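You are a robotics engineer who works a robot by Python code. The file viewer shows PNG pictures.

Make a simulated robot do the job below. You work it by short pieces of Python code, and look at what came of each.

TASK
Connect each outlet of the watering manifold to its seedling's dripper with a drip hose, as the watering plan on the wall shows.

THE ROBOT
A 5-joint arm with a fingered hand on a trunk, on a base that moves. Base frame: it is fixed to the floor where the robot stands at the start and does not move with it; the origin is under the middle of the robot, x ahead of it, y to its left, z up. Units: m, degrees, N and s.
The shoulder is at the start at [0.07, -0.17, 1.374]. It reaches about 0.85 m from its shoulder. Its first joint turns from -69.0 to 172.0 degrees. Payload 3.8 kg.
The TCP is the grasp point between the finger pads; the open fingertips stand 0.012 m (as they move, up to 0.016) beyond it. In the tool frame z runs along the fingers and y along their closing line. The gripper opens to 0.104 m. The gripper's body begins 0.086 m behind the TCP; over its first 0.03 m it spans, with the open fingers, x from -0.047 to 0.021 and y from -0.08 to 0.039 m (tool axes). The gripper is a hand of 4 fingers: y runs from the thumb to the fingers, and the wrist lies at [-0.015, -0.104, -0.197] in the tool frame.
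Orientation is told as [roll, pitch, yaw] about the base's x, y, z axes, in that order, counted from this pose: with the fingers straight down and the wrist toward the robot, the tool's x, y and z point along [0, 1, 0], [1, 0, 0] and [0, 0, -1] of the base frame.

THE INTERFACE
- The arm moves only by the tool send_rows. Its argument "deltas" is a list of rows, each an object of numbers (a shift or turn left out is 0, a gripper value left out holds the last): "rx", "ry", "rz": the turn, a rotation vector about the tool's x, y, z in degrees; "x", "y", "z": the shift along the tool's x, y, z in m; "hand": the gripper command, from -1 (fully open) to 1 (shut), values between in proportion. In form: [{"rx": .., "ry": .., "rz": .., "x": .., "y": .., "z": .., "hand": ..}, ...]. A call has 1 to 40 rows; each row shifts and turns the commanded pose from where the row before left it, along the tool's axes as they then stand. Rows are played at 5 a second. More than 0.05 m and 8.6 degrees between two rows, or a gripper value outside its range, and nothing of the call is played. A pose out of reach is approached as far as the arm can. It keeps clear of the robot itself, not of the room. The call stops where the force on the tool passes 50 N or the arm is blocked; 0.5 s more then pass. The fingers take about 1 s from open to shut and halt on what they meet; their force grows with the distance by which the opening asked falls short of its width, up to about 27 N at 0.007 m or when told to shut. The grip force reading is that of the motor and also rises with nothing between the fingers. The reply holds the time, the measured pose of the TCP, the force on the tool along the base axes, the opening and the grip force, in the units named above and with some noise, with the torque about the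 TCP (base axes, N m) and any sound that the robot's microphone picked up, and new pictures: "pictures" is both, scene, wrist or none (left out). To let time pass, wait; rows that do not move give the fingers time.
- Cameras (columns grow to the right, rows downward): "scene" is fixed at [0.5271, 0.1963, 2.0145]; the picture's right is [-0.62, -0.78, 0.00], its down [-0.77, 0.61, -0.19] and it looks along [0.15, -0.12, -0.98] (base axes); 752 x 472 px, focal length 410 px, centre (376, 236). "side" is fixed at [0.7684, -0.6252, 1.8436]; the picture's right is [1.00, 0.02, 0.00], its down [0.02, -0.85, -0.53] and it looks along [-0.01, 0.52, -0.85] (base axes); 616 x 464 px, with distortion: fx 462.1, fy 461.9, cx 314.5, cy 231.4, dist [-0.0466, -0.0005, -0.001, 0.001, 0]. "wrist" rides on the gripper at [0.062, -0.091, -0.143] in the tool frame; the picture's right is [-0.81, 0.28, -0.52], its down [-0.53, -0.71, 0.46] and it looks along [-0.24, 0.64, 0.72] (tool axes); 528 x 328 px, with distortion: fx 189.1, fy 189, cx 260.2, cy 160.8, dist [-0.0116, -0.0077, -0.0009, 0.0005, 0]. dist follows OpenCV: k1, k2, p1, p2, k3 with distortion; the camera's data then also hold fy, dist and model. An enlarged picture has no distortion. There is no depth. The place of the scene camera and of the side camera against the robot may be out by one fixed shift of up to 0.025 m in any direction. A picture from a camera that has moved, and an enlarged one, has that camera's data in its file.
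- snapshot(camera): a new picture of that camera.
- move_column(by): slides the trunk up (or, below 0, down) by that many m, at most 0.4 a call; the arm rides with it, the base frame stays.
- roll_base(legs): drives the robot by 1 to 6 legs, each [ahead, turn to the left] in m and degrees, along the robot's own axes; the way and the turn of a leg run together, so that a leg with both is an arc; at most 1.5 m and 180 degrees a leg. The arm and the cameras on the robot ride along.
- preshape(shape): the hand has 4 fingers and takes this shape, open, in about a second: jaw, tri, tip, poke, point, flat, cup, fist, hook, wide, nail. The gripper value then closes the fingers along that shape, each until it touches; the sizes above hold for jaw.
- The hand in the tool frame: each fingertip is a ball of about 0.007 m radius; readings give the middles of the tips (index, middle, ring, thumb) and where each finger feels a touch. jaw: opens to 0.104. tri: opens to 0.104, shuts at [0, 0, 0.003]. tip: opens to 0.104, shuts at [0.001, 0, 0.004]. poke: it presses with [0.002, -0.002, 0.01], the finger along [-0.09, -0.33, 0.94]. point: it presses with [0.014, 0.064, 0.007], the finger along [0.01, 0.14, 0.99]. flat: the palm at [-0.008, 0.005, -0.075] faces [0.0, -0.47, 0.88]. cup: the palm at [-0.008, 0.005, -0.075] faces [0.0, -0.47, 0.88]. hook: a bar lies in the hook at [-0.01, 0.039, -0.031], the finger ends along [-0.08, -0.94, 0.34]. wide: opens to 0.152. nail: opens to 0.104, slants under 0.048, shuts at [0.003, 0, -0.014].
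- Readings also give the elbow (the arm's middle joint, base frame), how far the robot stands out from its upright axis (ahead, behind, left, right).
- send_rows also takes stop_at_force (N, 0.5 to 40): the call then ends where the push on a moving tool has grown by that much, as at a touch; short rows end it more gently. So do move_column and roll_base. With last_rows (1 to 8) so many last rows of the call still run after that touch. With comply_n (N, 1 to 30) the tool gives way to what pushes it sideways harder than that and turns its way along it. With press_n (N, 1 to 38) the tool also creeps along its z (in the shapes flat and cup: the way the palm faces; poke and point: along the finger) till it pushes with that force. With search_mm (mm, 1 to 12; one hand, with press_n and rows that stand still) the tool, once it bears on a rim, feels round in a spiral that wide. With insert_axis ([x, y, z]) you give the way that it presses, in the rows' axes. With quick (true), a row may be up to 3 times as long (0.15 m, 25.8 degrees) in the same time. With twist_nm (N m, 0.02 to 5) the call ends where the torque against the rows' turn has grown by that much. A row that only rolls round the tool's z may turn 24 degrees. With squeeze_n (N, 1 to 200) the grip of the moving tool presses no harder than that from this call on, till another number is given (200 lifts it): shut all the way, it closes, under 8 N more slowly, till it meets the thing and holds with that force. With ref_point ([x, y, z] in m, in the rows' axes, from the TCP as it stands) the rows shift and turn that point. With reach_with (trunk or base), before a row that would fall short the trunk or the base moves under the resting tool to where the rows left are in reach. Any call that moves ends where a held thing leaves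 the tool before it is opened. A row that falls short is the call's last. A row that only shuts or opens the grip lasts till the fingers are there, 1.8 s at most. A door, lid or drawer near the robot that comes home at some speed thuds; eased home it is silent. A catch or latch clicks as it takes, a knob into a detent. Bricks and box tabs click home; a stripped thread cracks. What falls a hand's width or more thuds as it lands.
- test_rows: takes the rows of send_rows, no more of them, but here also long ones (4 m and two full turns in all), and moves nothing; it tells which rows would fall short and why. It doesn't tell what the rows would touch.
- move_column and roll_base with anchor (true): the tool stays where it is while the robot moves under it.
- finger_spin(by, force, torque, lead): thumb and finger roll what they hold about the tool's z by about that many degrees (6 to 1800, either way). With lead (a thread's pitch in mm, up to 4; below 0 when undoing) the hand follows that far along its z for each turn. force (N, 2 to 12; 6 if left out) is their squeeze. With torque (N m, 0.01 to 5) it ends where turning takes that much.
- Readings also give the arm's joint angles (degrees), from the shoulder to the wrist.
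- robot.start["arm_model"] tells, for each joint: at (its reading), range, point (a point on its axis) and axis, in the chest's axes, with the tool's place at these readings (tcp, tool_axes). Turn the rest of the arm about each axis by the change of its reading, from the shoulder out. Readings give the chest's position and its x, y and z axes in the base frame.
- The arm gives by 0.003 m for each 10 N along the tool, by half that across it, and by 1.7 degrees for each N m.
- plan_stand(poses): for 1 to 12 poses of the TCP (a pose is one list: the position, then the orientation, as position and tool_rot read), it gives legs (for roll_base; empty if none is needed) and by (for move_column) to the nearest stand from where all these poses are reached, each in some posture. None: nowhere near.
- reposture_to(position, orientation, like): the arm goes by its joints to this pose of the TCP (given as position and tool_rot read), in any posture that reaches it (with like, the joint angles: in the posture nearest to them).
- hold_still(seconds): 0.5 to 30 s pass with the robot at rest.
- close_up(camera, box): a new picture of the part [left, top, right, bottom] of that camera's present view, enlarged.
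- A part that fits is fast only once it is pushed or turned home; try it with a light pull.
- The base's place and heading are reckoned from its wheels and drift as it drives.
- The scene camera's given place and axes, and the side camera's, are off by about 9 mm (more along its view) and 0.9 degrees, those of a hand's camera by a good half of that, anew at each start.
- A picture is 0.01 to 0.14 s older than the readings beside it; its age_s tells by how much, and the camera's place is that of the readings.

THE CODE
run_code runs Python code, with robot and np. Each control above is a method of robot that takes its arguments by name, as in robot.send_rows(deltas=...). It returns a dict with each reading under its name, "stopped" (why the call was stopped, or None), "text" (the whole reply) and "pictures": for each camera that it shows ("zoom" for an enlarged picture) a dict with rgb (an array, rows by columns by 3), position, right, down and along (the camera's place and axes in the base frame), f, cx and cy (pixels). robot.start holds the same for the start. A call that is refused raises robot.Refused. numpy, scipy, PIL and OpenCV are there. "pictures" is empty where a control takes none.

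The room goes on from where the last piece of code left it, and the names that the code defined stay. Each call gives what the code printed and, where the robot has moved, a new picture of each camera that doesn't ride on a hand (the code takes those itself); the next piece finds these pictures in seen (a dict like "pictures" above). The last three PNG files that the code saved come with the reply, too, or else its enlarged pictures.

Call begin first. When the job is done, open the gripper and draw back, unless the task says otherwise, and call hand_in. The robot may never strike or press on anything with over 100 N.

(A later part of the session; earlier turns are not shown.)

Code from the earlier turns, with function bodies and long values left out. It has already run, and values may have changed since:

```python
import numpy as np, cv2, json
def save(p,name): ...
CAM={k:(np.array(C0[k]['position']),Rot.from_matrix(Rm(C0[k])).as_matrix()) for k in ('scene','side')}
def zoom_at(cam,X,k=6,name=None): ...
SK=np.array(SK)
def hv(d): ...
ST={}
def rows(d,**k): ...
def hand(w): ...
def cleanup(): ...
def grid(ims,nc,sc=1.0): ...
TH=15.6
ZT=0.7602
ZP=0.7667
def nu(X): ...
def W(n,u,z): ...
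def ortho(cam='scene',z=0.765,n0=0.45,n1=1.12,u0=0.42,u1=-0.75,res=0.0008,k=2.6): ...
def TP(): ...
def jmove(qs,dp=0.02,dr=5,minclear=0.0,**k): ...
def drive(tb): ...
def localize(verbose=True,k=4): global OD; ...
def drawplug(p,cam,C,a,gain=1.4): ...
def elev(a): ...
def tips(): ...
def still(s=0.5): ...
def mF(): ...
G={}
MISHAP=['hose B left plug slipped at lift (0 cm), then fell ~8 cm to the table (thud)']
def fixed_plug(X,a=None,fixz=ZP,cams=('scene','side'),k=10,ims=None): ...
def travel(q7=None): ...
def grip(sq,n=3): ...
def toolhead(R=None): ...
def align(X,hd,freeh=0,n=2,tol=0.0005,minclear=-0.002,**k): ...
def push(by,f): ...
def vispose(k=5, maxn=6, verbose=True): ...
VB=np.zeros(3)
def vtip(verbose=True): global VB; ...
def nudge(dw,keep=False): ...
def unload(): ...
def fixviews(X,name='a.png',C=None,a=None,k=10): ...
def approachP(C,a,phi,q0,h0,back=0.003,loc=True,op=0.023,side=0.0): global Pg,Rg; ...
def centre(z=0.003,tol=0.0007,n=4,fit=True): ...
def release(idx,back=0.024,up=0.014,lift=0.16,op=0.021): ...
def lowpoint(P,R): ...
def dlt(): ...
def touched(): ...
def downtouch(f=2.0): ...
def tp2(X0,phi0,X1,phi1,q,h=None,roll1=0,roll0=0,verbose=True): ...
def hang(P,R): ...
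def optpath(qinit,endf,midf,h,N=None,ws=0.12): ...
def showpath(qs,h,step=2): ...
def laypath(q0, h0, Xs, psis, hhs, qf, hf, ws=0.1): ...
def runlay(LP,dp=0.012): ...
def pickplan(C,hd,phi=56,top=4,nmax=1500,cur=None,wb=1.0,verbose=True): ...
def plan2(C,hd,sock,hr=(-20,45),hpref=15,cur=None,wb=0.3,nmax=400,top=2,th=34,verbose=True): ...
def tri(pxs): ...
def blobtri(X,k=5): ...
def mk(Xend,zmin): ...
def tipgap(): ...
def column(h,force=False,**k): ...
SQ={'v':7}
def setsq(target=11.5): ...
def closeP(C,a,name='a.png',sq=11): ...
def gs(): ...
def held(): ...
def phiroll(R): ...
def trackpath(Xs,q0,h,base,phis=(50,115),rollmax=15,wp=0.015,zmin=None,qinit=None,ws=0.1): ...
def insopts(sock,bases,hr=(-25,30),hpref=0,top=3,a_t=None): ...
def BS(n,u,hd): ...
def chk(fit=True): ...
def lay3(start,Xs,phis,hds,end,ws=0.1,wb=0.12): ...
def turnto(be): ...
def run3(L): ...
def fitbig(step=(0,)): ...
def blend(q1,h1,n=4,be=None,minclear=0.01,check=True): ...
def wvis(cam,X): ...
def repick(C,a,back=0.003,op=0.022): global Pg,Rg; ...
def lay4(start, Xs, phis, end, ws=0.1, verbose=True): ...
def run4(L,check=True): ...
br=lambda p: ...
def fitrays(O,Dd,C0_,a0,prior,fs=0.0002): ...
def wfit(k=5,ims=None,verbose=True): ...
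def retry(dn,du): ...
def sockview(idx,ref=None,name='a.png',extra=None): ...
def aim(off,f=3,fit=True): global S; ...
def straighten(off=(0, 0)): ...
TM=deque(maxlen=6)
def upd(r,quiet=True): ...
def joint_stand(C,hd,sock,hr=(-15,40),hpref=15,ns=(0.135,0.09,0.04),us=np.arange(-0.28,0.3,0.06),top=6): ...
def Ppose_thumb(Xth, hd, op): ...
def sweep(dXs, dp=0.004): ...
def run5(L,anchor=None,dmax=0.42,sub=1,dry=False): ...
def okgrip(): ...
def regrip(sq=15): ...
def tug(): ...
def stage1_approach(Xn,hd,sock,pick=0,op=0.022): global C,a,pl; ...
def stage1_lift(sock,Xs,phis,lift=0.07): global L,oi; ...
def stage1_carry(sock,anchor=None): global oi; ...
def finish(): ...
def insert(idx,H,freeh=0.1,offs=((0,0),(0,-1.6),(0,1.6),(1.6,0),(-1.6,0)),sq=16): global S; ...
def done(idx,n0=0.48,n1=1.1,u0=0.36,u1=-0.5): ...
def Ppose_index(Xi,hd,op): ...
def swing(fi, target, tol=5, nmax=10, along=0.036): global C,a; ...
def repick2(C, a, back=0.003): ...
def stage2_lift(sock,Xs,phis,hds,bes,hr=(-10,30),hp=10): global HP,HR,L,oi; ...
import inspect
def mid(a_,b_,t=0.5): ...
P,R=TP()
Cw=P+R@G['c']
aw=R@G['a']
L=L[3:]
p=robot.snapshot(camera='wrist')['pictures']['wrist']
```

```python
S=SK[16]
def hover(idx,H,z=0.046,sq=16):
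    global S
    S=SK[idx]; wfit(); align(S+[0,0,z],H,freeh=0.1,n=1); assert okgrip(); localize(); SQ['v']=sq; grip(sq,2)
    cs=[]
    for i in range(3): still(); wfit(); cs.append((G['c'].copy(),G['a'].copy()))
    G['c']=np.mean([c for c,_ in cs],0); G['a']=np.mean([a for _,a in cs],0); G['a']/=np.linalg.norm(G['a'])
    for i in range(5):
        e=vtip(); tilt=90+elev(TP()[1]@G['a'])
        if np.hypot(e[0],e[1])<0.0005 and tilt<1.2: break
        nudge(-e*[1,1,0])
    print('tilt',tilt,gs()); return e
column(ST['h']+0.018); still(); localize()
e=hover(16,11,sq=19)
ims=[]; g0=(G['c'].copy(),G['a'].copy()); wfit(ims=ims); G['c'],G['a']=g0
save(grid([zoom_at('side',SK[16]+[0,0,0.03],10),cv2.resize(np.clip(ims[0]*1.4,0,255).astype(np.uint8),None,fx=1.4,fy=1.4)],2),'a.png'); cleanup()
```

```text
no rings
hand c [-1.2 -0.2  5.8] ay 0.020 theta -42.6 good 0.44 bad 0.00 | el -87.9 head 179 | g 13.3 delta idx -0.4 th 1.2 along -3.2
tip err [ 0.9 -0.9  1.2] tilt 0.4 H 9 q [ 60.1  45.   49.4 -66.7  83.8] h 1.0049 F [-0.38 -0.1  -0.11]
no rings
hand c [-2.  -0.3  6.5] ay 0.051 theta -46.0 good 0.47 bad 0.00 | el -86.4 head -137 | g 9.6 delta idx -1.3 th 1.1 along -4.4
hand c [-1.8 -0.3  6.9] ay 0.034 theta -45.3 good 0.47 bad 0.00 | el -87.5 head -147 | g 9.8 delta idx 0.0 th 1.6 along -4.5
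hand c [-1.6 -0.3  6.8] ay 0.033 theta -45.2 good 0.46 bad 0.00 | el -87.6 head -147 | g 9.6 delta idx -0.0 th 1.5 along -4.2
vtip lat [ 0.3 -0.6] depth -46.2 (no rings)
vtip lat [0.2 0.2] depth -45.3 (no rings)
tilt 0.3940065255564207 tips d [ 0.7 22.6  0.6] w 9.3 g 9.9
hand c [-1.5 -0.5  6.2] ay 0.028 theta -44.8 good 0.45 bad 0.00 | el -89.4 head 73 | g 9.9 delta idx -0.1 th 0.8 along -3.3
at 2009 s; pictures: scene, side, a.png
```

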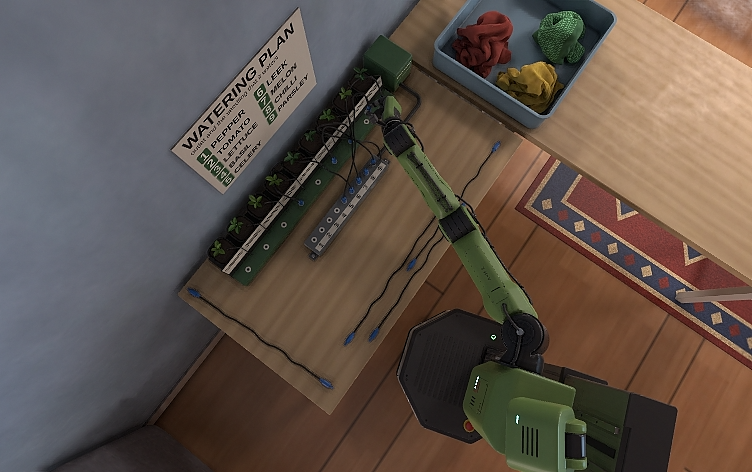

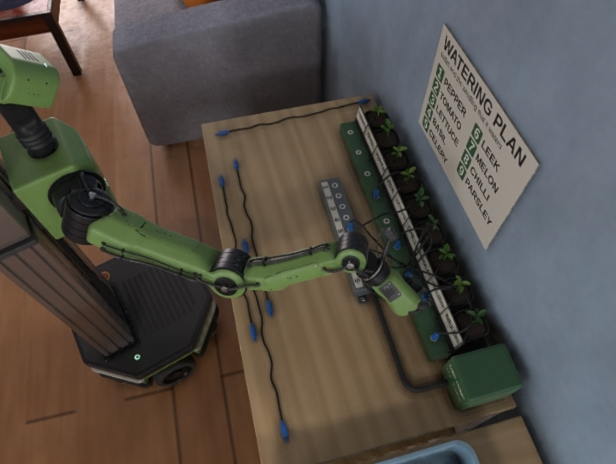

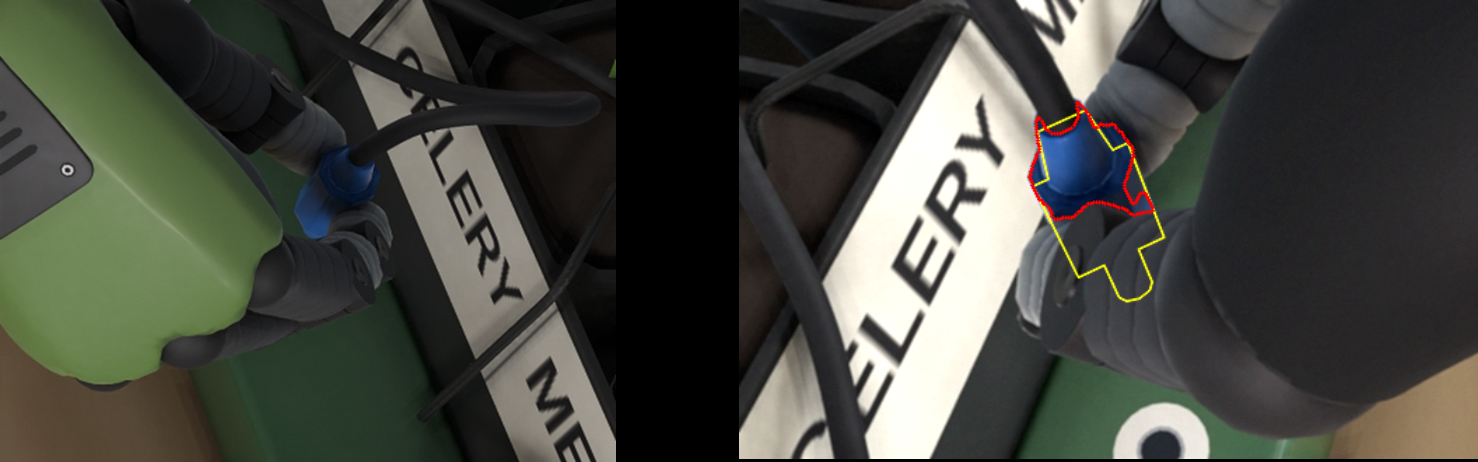

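```python
wvis0=globals().get('wvis0',wvis); FORCE=[]
def wvis(cam,X,*a_,**k_):
    v,o_=wvis0(cam,X,*a_,**k_); v=v.copy()
    for i in FORCE: v|=np.linalg.norm(X-SK[i],axis=1)<1e-4
    return v,o_
FORCE[:]=[16]
vispose(); localize(); vispose()
for i in range(5):
    e=vtip(); tilt=90+elev(TP()[1]@G['a'])
    if np.hypot(e[0],e[1])<0.0005 and tilt<1.2: break
    nudge(-e*[1,1,0])
print(tilt,gs()); vispose(); cleanup()
```

```text
loc 1 of 1 shift [-0.0009 -0.003  -0.2907] rms 0.0 pose fix [-0.0004 -0.0012  0.0001] [ 0.0001 -0.      0.0001] OD [0.0009 0.0036 1.9207]
vis [16] dP nu [-0. -0. -0.] dR [-0.  0.  0.] rms 0.00
vtip lat [-4.6 -6.9] depth -45.8 (rings)
vtip lat [-0.9 -0.2] depth -44.3 (no rings)
vtip lat [ 0.3 -0. ] depth -45.8 (no rings)
0.27009282178801186 tips d [ 0.1 22.8  0.5] w 9.3 g 9.4
at 2011 s; pictures: scene, side, 3108_zoom.png, 3111_zoom.png, 3112_zoom.png
```

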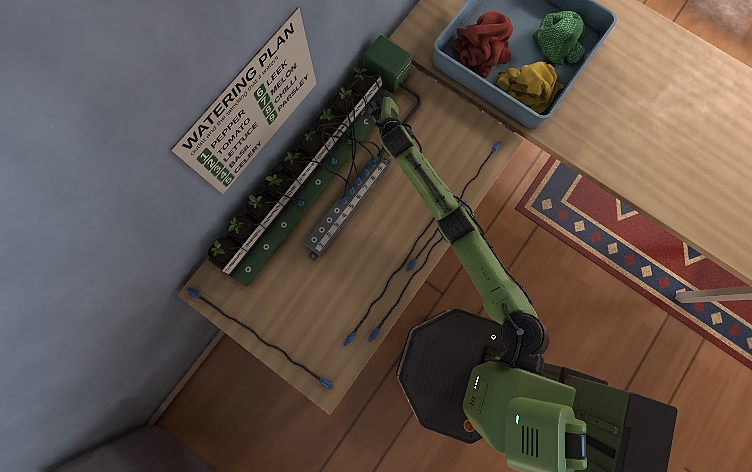

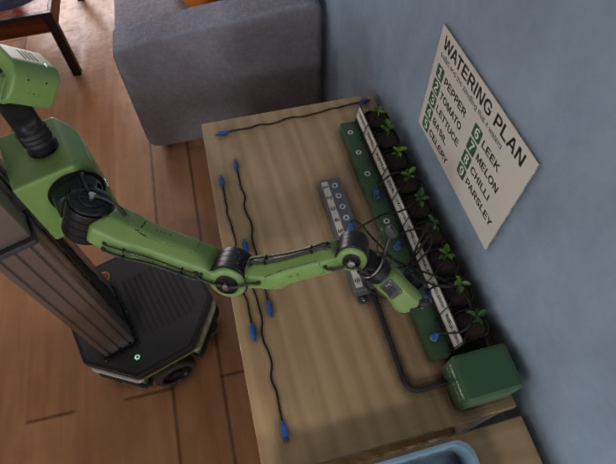

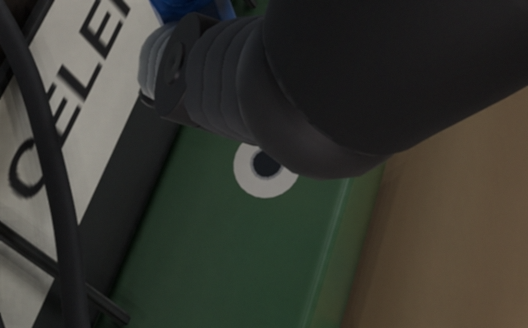

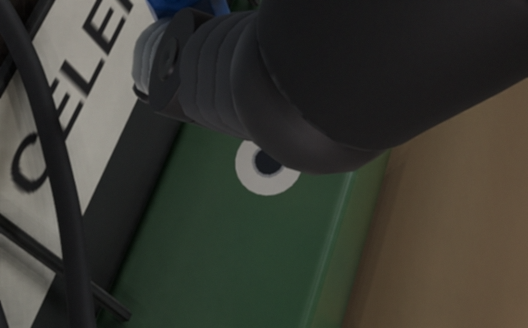

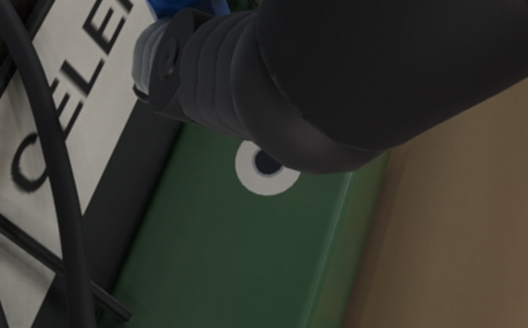

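```python
FORCE[:]=[]
e=vtip(); upd(robot.move_column(by=float(0.004-e[2]),stop_at_force=3)); still(); wfit(); e=vtip(); print(gs(),mF())
P,R=TP(); Cw=P+R@G['c']+VB; aw=R@G['a']
ims=[]
for c in CAM:
    p=zoom_at(c,S+[0,0,0.012],20); ims.append(np.clip(drawplug(p,c,Cw,aw).astype(float)*1.5,0,255).astype(np.uint8))
save(grid(ims,2),'a.png'); cleanup()
```

```text
vtip lat [ 0.3 -0. ] depth -45.8 (no rings)
hand c [-1.3 -0.5  5.9] ay 0.007 theta -42.1 good 0.42 bad 0.00 | el -85.8 head 33 | g 10.2 delta idx -0.3 th 1.7 along -3.0
vtip lat [2.4 1.4] depth -4.5 (no rings)
tips d [ 1.4 22.7  1.5] w 11.0 g 10.2 [-0.26 -0.17  0.27]
at 2015 s; pictures: scene, side, a.png
```

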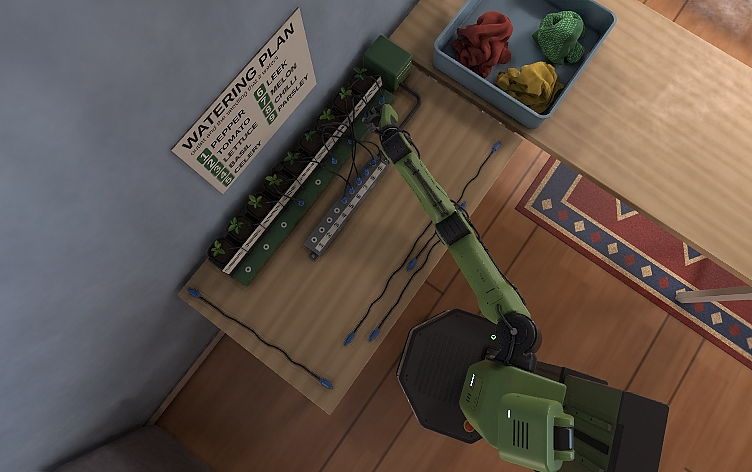

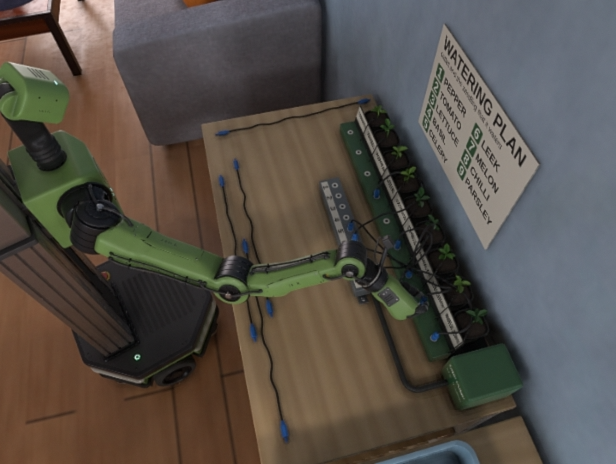

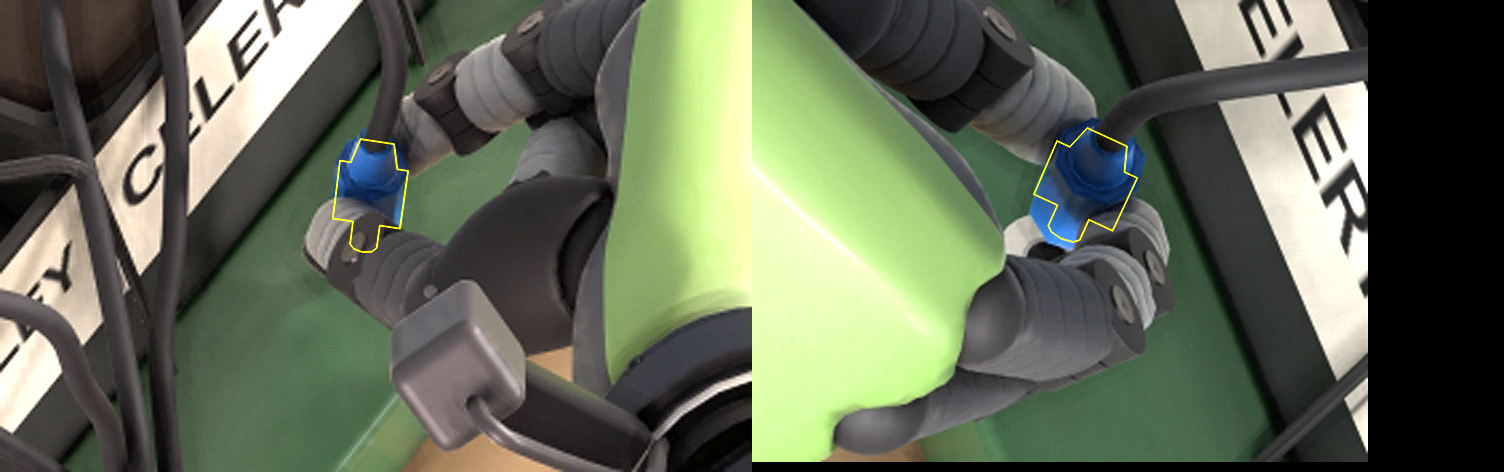

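```python
def seek(offs=((0,0),(0,-1.6),(0,1.6),(1.6,0),(-1.6,0)),auto=True):
    if not centre(fit=True): print('not centred')
    for k,(o1,o2) in enumerate(offs):
        if k==0:
            push(0.009,3); wfit(); e=vtip()
            if -e[2]<0.004 and mF()[2]<1.5: push(0.004,4); wfit(); e=vtip()
        else:
            d=nu(hv(TH+toolhead())*o1+hv(TH+toolhead()+90)*o2)*1e-3; print('try',o1,o2); e=aim(d[:2])
        print(gs())
        if -e[2]>0.004 or (-e[2]>0.0022 and okgrip()): return finish() if auto else 'in'
        if not okgrip(): return False
    return False
def look2(k=20):
    P,R=TP(); Cw=P+R@G['c']+VB; aw=R@G['a']; ims=[]
    for c in CAM:
        p=zoom_at(c,S+[0,0,0.012],k); ims.append(np.clip(drawplug(p,c,Cw,aw).astype(float)*1.4,0,255).astype(np.uint8))
    w=[]; g0=(G['c'].copy(),G['a'].copy()); wfit(ims=w,verbose=False); G['c'],G['a']=g0
    ims+= [np.clip(x*1.4,0,255).astype(np.uint8) for x in w[:1]]
    save(grid([cv2.resize(i,(int(i.shape[1]*350/i.shape[0]),350),interpolation=cv2.INTER_AREA) for i in ims],3),'a.png'); cleanup()
print(seek(auto=False)); look2()
```

```text
hand c [-1.2 -0.6  5.7] ay 0.013 theta -41.9 good 0.44 bad 0.00 | el -85.7 head 27 | g 10.2 delta idx -0.4 th 1.7 along -2.9
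vtip lat [2.5 1.4] depth -4.7 (no rings)
vtip lat [-1.1  0.7] depth -2.6 (no rings)
vtip lat [ 1.  -0.4] depth -3.8 (no rings)
vtip lat [-0.6  0.5] depth -2.0 (no rings)
vtip lat [-1.4 -1. ] depth -4.5 (no rings)
not centred
push stop  Fz 1.6 depth 3.3 lat [-1.3 -0.7] F nu [-0.2 -0.1  1.2] w 9.9 g 16.5 
hand c [-1.1 -0.6  5.8] ay 0.022 theta -41.0 good 0.46 bad 0.00 | el -89.5 head 75 | g 16.5 delta idx 0.5 th 0.6 along -3.2
vtip lat [-0.8 -0.5] depth 3.6 (no rings)
push free  Fz 3.5 depth 4.5 lat [-0.7 -0.3] F nu [ 0.1 -0.1  3. ] w 9.9 g 18.5 
hand c [-0.8 -0.5  5.9] ay 0.017 theta -41.2 good 0.48 bad 0.00 | el -89.3 head 102 | g 18.5 delta idx 0.7 th 0.4 along -3.5
vtip lat [-0.6 -0.2] depth 4.5 (no rings)
tips d [-0.5 21.2  0.2] w 9.9 g 18.5
in
at 2023 s; pictures: scene, side, a.png
```

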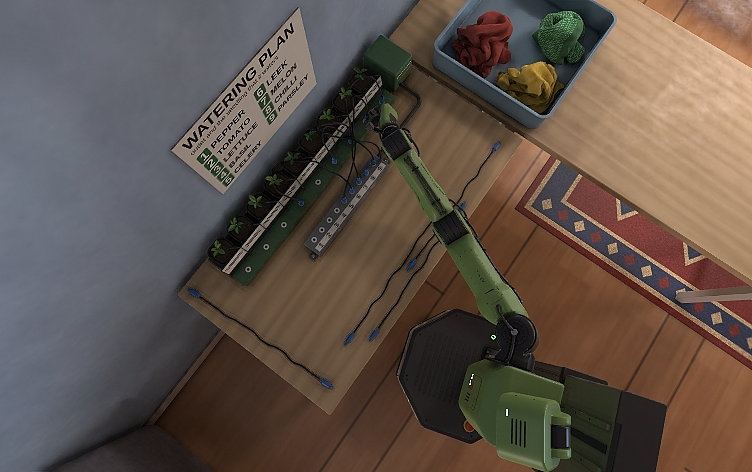

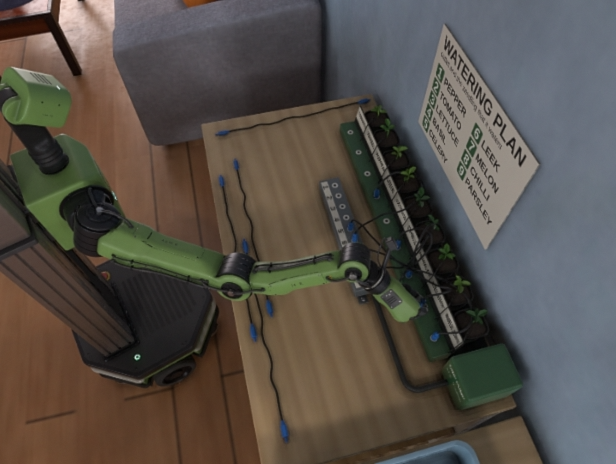

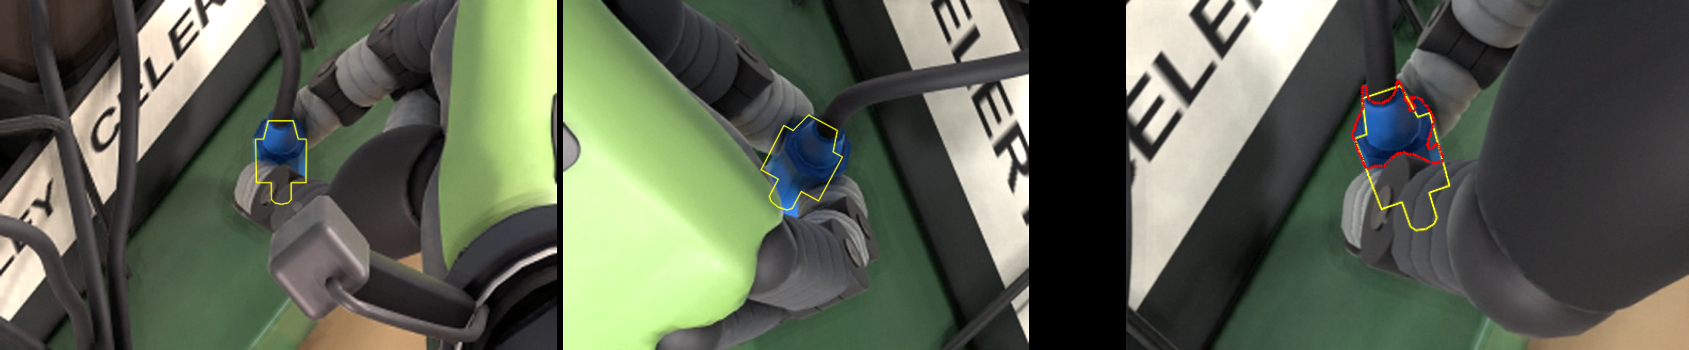

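```python
print(finish()); look2()
```

```text
push free  Fz 9.5 depth 9.1 lat [-1.7  0.3] F nu [-1.   0.5  8.9] w 8.9 g 16.7 
hand c [ 0.6 -0.2  5.7] ay 0.004 theta -42.7 good 0.51 bad 0.00 | el -88.4 head 144 | g 16.7 delta idx -0.4 th 1.3 along -3.1
vtip lat [-1.4  0.3] depth 8.0 (no rings)
push free snap Fz 11.4 depth 12.3 lat [-1.1 -0. ] F nu [-2.8  0.8 11.7] w 9.1 g 17.5 
hand c [ 0.9 -0.4  5.3] ay 0.026 theta -42.3 good 0.49 bad 0.00 | el -89.5 head -162 | g 17.5 delta idx -0.6 th 1.2 along -2.6
vtip lat [-0.9 -0.4] depth 11.8 (no rings)
touch [([3.1, 5.8, 4.3], 'z 50.1'), None, None, ([1.8, -7.1, 2.7], 'z 50.8')]
snapped True tips d [ 0.8 22.3  1.7] w 9.1 g 17.5
True
at 2027 s; pictures: scene, side, a.png
```

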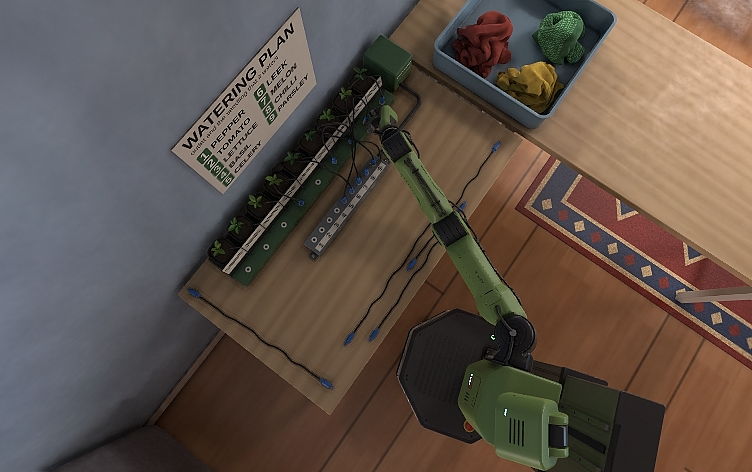

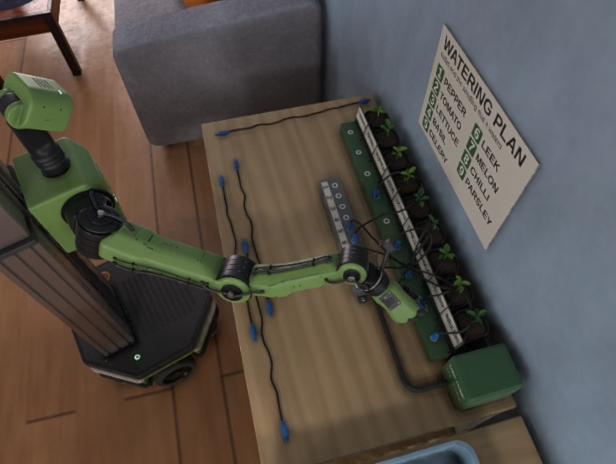

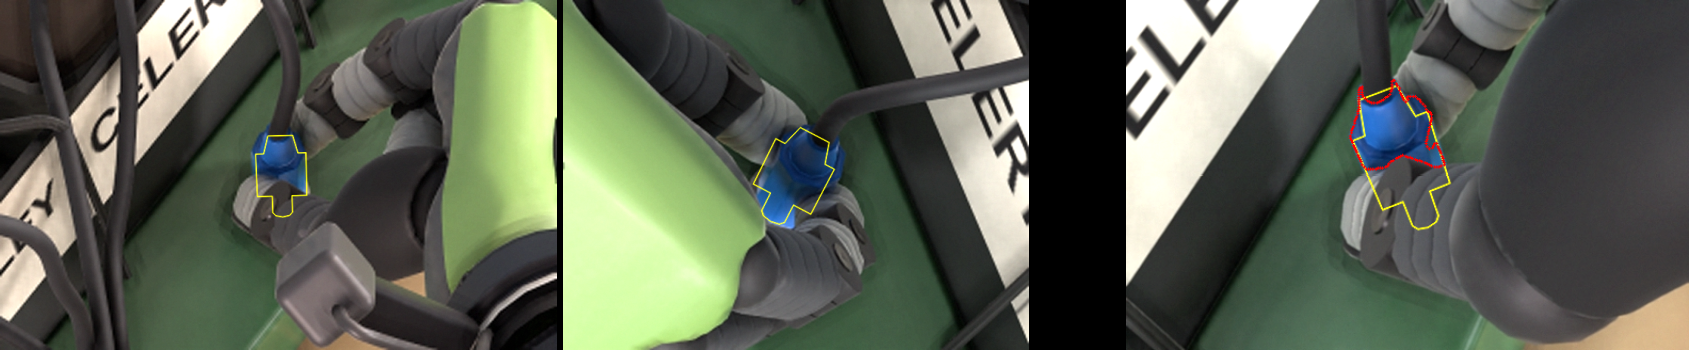

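```python
def tug():
    unload()
    for i in range(9):
        upd(robot.move_column(by=0.0012)); still()
        if mF()[2]<-2: break
    print('tug Fz %.1f after %d steps'%(mF()[2],i+1)); f=mF()[2]; unload(); return f
tug(); release(16)
save(grid([zoom_at('scene',SK[15],4),zoom_at('side',SK[15]+[0,0,0.05],4)],2),'a.png'); cleanup()
```

```text
tug Fz -3.8 after 3 steps
back F [ 0.2 -0.3  0.2]
lifted to [ 0.917 -0.449  0.987] F [-0.2 -0.3 -0.1] None
at 2053 s; pictures: scene, side, a.png
```

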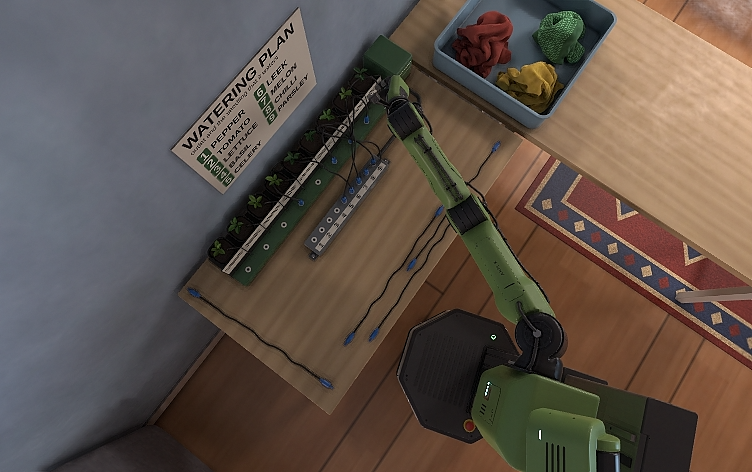

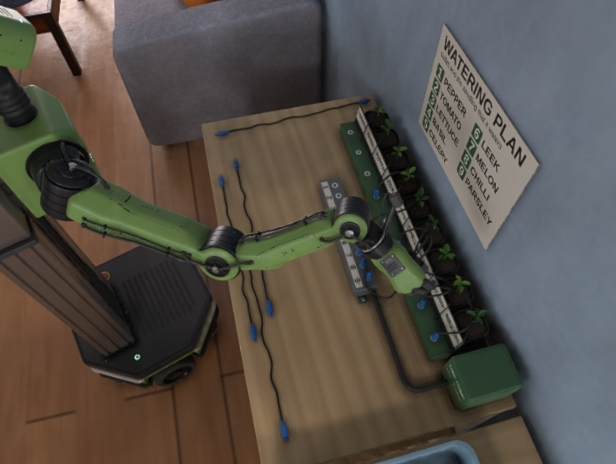

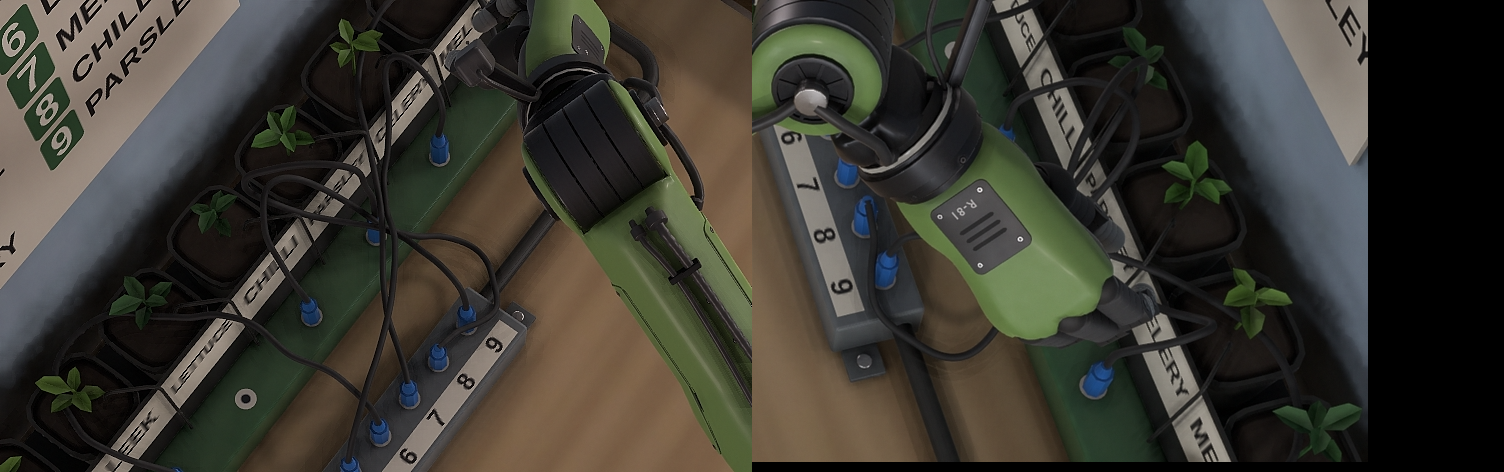

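```python
column(1.42); travel(); still(0.5)
save(ortho(n0=0.48,n1=1.1,u0=0.36,u1=-0.66,res=0.00062,k=3.5),'b.png')
stage1_approach((0.587,-0.345),-90,3)
```

```text
plug [ 0.5855 -0.3447  0.7667] head -89.4 el -0.3 good 0.84 bad 0.00 ['scene', 'side']
cost 2.89 base n,u [ 0.015 -0.143] hd 71 h 1.27 q [-49.  52.  92. -88.  77.] | H -18 h 1.19 q [ 27.  55.  34. -89. 151.] cond 0.25 0.35 clear 0.006 0.005
cost 2.92 base n,u [ 0.017 -0.076] hd 62 h 1.25 q [-54.  59.  96. -85.  78.] | H -18 h 1.17 q [ 25.  55.  46. -94. 147.] cond 0.20 0.36 clear 0.006 0.005
cost 2.93 base n,u [ 0.017 -0.076] hd 62 h 1.25 q [-54.  59.  96. -85.  78.] | H -12 h 1.21 q [ 21.  53.  44. -86. 147.] cond 0.20 0.32 clear 0.006 0.003
cost 2.97 base n,u [ 0.033 -0.135] hd 70 h 1.27 q [-53.  53.  97. -91.  79.] | H -20 h 1.23 q [ 25.  53.  33. -88. 155.] cond 0.26 0.30 clear 0.006 0.005
legs [[0.0, 37.424], [-0.179, 0.0], [0.0, 15.668]]
pick q [-48.  53.  92. -89.  76.] h 1.272 rot err (tool) [ 0.  0. -0.] clear (np.float64(0.006294911487808372), (np.int64(0), np.int64(0)))
look [-24.  63.  85. -79.  75.] 7
loc 7 of 7 shift [0.0022 0.0028 0.4292] rms 0.46 pose fix [0.0009 0.0011 0.3809] [ 0.1062  0.009  -0.0007] OD [0.0021 0.0059 2.3499]
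over: err [-1.2  0.8 11.5] rot [ 0.2  0.2 -0.1] F [ 0.1  0.5 -0.1]
plug [ 0.5857 -0.3448  0.7667] head -90.2 el -0.3 good 0.73 bad 0.00 ['scene', 'side']
at 2085 s; pictures: scene, side, b.png, a.png
```

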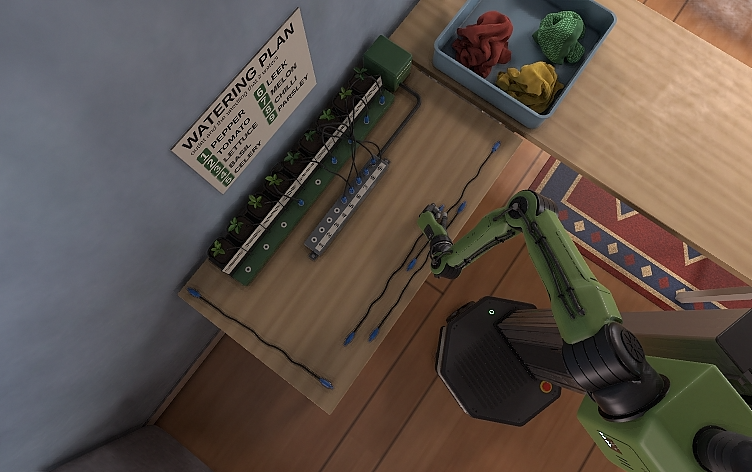

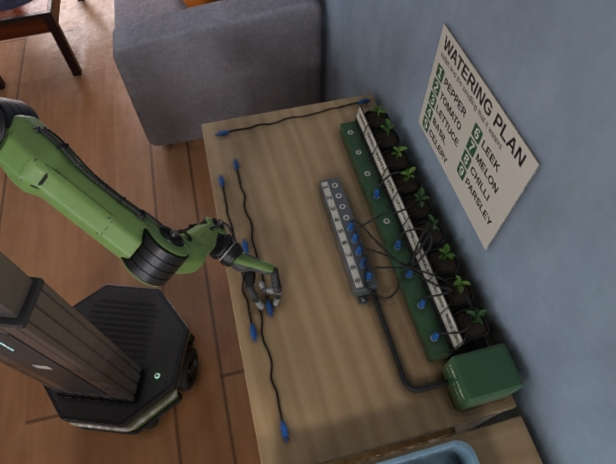

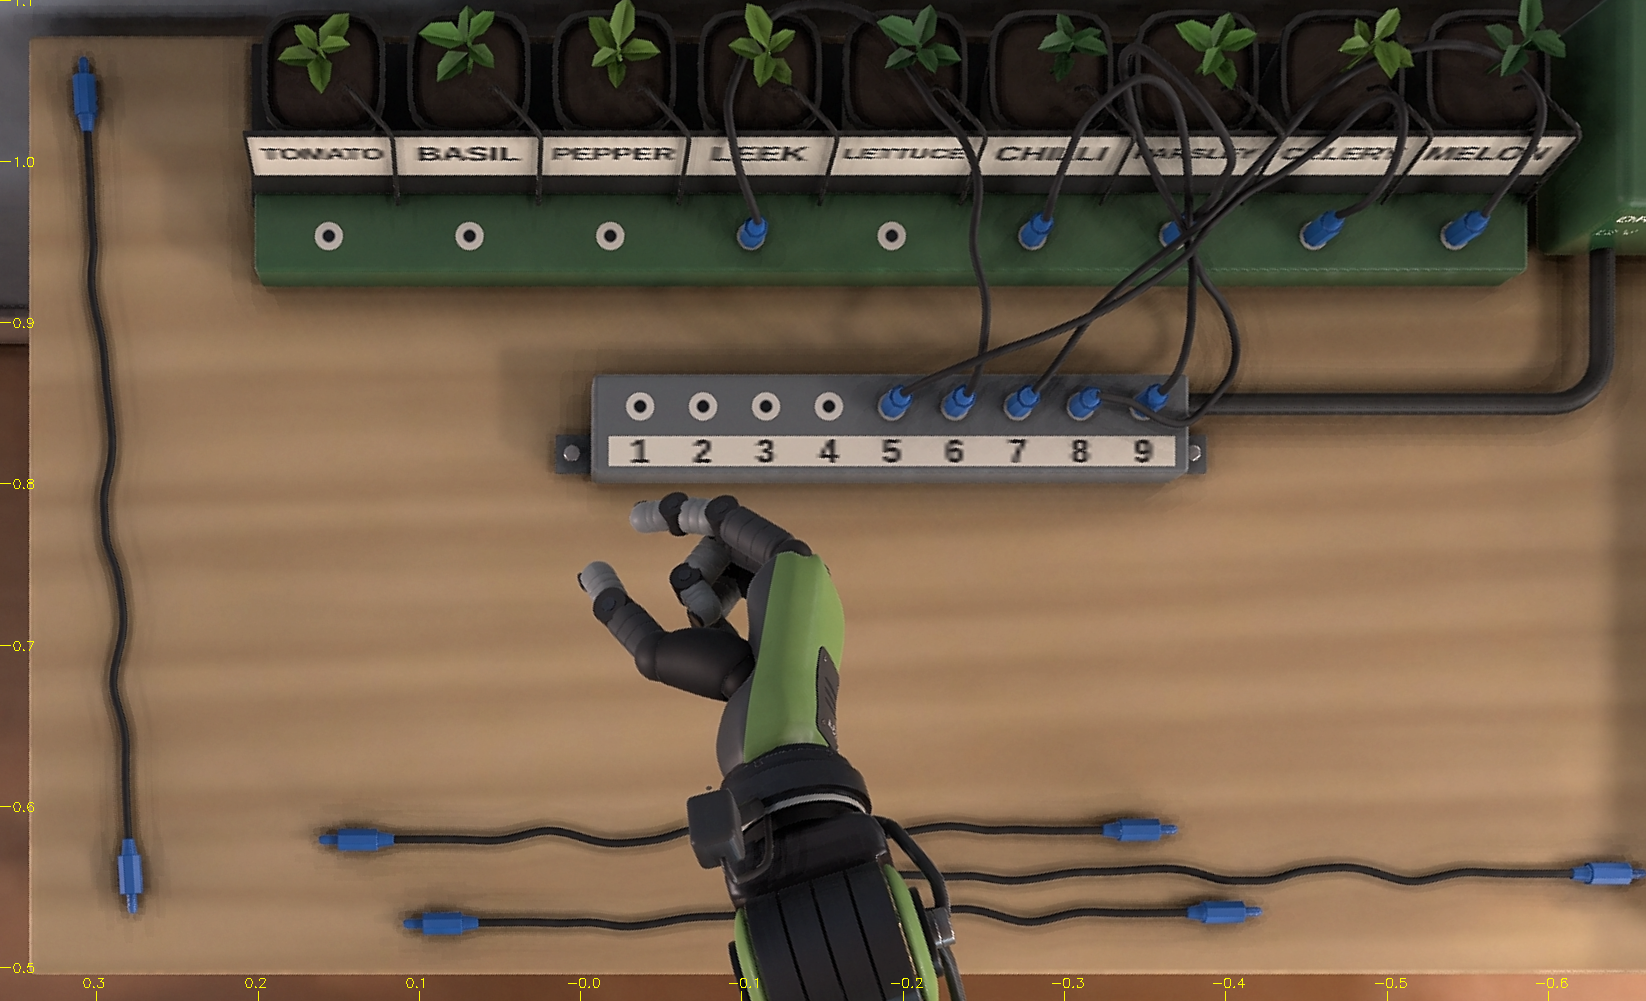

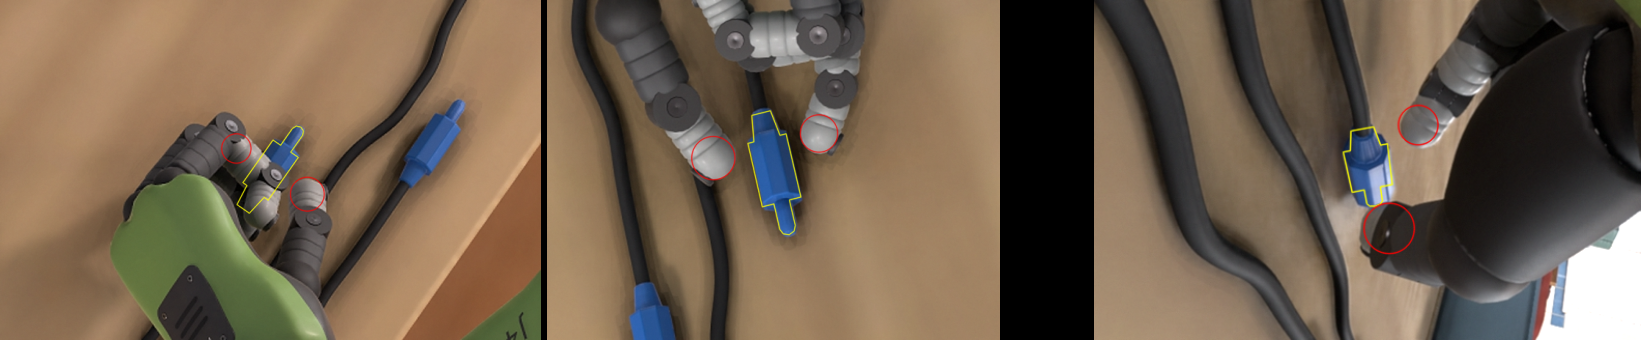

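```python
stage1_lift(3,[W(0.65,-0.305,0.865),W(0.72,-0.25,0.875),W(0.785,-0.185,0.885)],[38,15,-12]); run5(L,dry=True)
```

```text
down: pinch h 9.5 F [0.1 0.5 2.6] stop
F [ 0.05 -1.07  2.39] h 10.1
touch [([1.0, 8.5, 3.1], 'z 10.1'), None, None, ([0.7, -6.5, 4.4], 'z 9.7')]
g 6.9 F [ 0.   -0.31  0.61]
hand c [1.1 0.8 7.7] ay 0.035 theta -33.8 good 0.45 bad 0.00 | el -0.3 head -87 | g 6.9 delta idx 1.6 th 4.1 along -2.8
hand c [1.  0.6 7.8] ay 0.022 theta -34.5 good 0.43 bad 0.00 | el 0.4 head -88 | g 6.9 delta idx 1.6 th 4.1 along -2.9
t 2095.1 P [ 0.644  -0.2008  0.7766] rot [-55.9, 0.1, 13.9] q [-48.8  52.2  92.5 -89.   76.4] h 1.2809 base [ 0.045  -0.1404 84.1457] F [ 0.6 -1.   0.4] w 0.0005 g 26.7 stop stopped in row 1: the held thing left the tool; the commanded pose is now the measured one {'mean force': [1.0, 0.54, 1.79], "joints allow a turn about the tool's z of": [0.0, 0.0], 'stopped in row 1': 'the held thing left the tool; the commanded pose is now the measured one'}
squeeze asked 10.8 got 10.8 w 0.0 tips dx 10.7 dz 1.3
plug not seen in hand
delta 7.3
False tips d [ 10.7 -11.    1.3] w 0.0 g 10.8
1 [((0, 1, 2), 0, np.float64(0.116))]
1 [((0, 1, 2), 0, np.float64(0.205))]
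1 [((0, 1, 2), 0, np.float64(0.164))]
1 [((0, 1, 2), 0, np.float64(0.117))]
1 [((0, 2, 1), 0, np.float64(0.105))]
1 [((2, 0, 1), 0, np.float64(0.091))]
at 2097 s; pictures: scene, side, a.png
```

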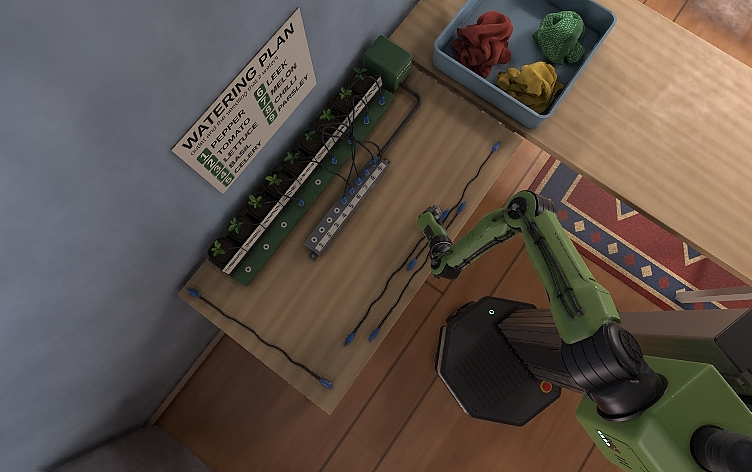

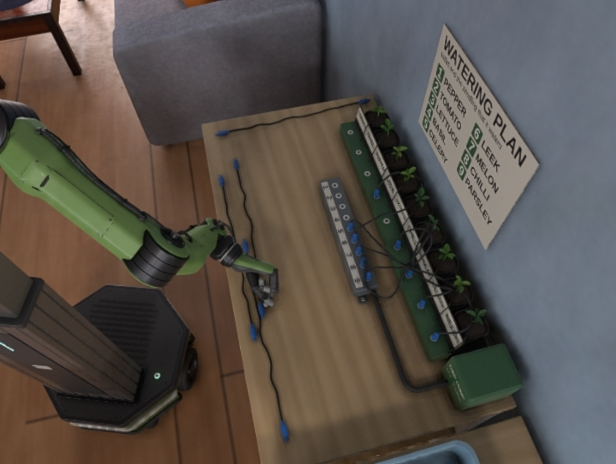

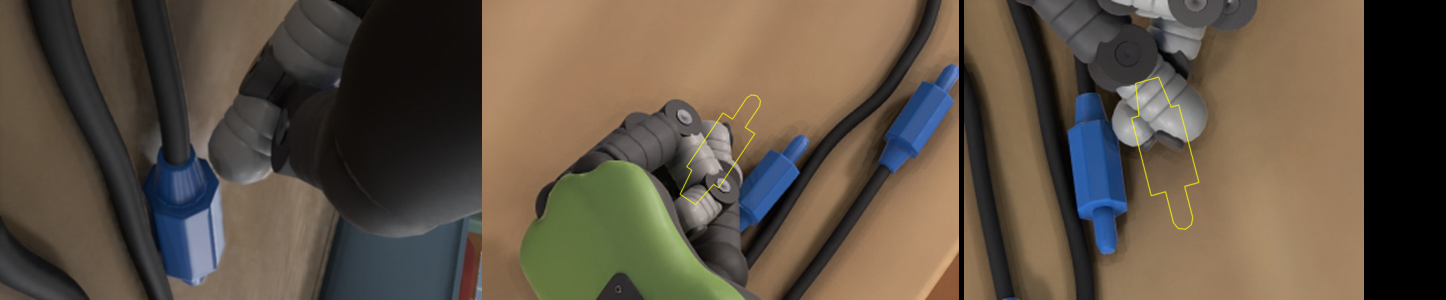

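```python
MISHAP.append('hose G plug slipped out of the pinch on the table (5 mm) and rolled against hose H')
column(ST['h']+0.03); rows([{'hand':hand(0.06)},{},{}],squeeze_n=200); column(min(1.48,ST['h']+0.15)); still()
qpick,hpick=ST['q'].copy(),ST['h']
q=ST['q'].copy(); q[0]+=30; jmove([q],dp=0.03,dr=7,minclear=0.03); still()
C,a=fixed_plug(W(0.568,-0.345,ZP),hv(TH-92))
save(ortho(n0=0.48,n1=0.7,u0=-0.08,u1=-0.5,res=0.0003,k=6),'a.png'); cleanup()
```

```text
plug [ 0.5653 -0.3432  0.7667] head -94.0 el -0.4 good 0.76 bad 0.00 ['scene', 'side']
at 2105 s; pictures: scene, side, a.png
```

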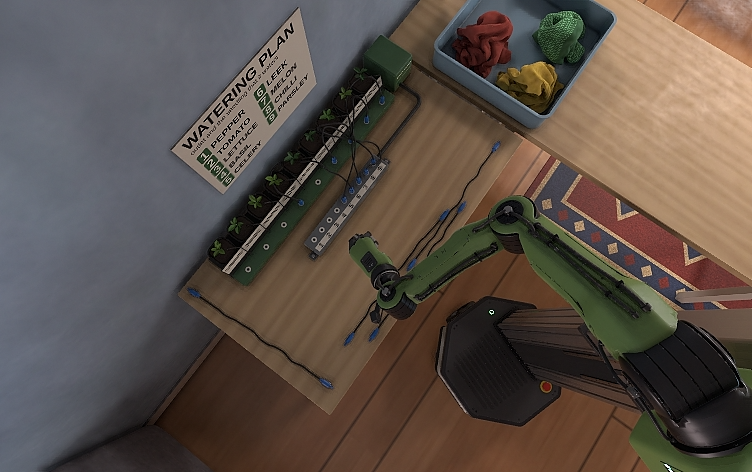

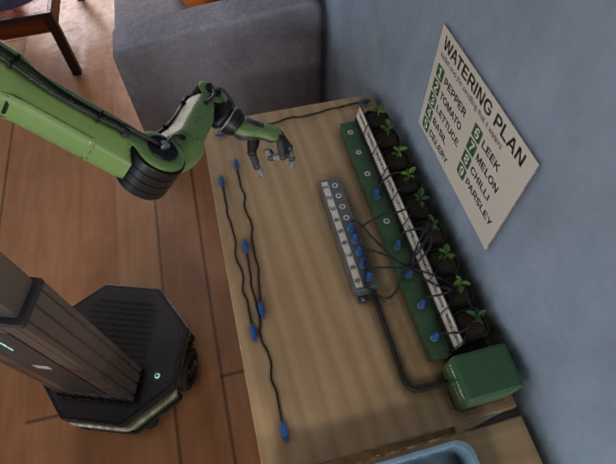

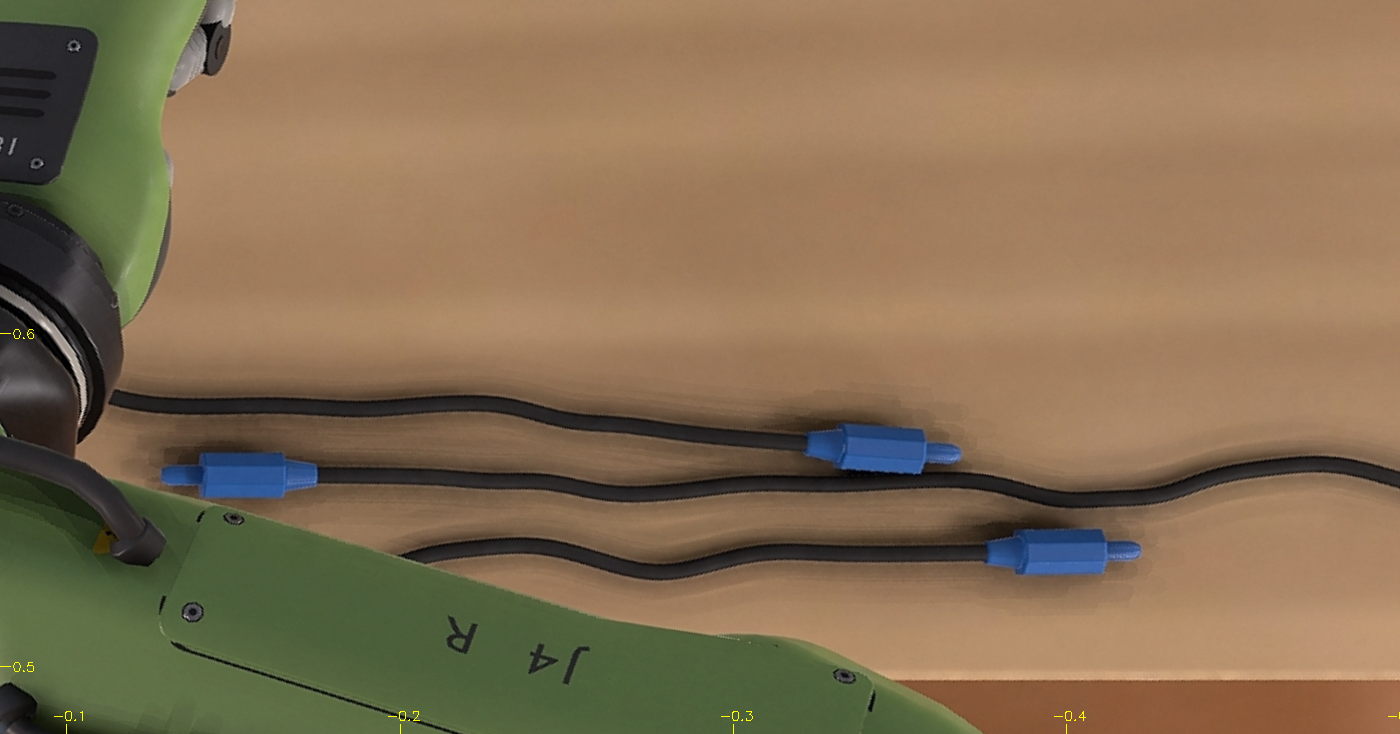

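```python
op=0.06; Cq,aq=Ppose_thumb(W(0.5635,-0.25,ZP),-90,op)
nb,q_,h_=repick2(Cq,aq,0); print(nb)
if nb is not None: travel(); drive(nb)
TM.clear(); approachP(Cq,aq,56,q_,h_,back=0,op=op,loc=nb is not None)
P,R=TP(); T=P+R@tips()[1]; print('thumb',nu(T).round(4))
fixviews(W(0.5635,-0.25,ZT+0.0025),'a.png',k=10); cleanup()
```

```text
(np.float64(0.6971352526529689), array([ -35.5473,   52.0314,   95.647 , -100.7478,   66.2861]), np.float64(1.2463075852094534), np.float64(5.857975507547175e-05))
None
pick q [ -36.   52.   96. -101.   66.] h 1.246 rot err (tool) [ 0.  0. -0.] clear (np.float64(0.0062705581074166215), (np.int64(0), np.int64(0)))
over: err [-0.6 -0.5 14.8] rot [ 0.3  0.2 -0. ] F [0.1 0.3 0. ]
thumb [ 0.5624 -0.2508  0.7835]
at 2114 s; pictures: scene, side, a.png
```

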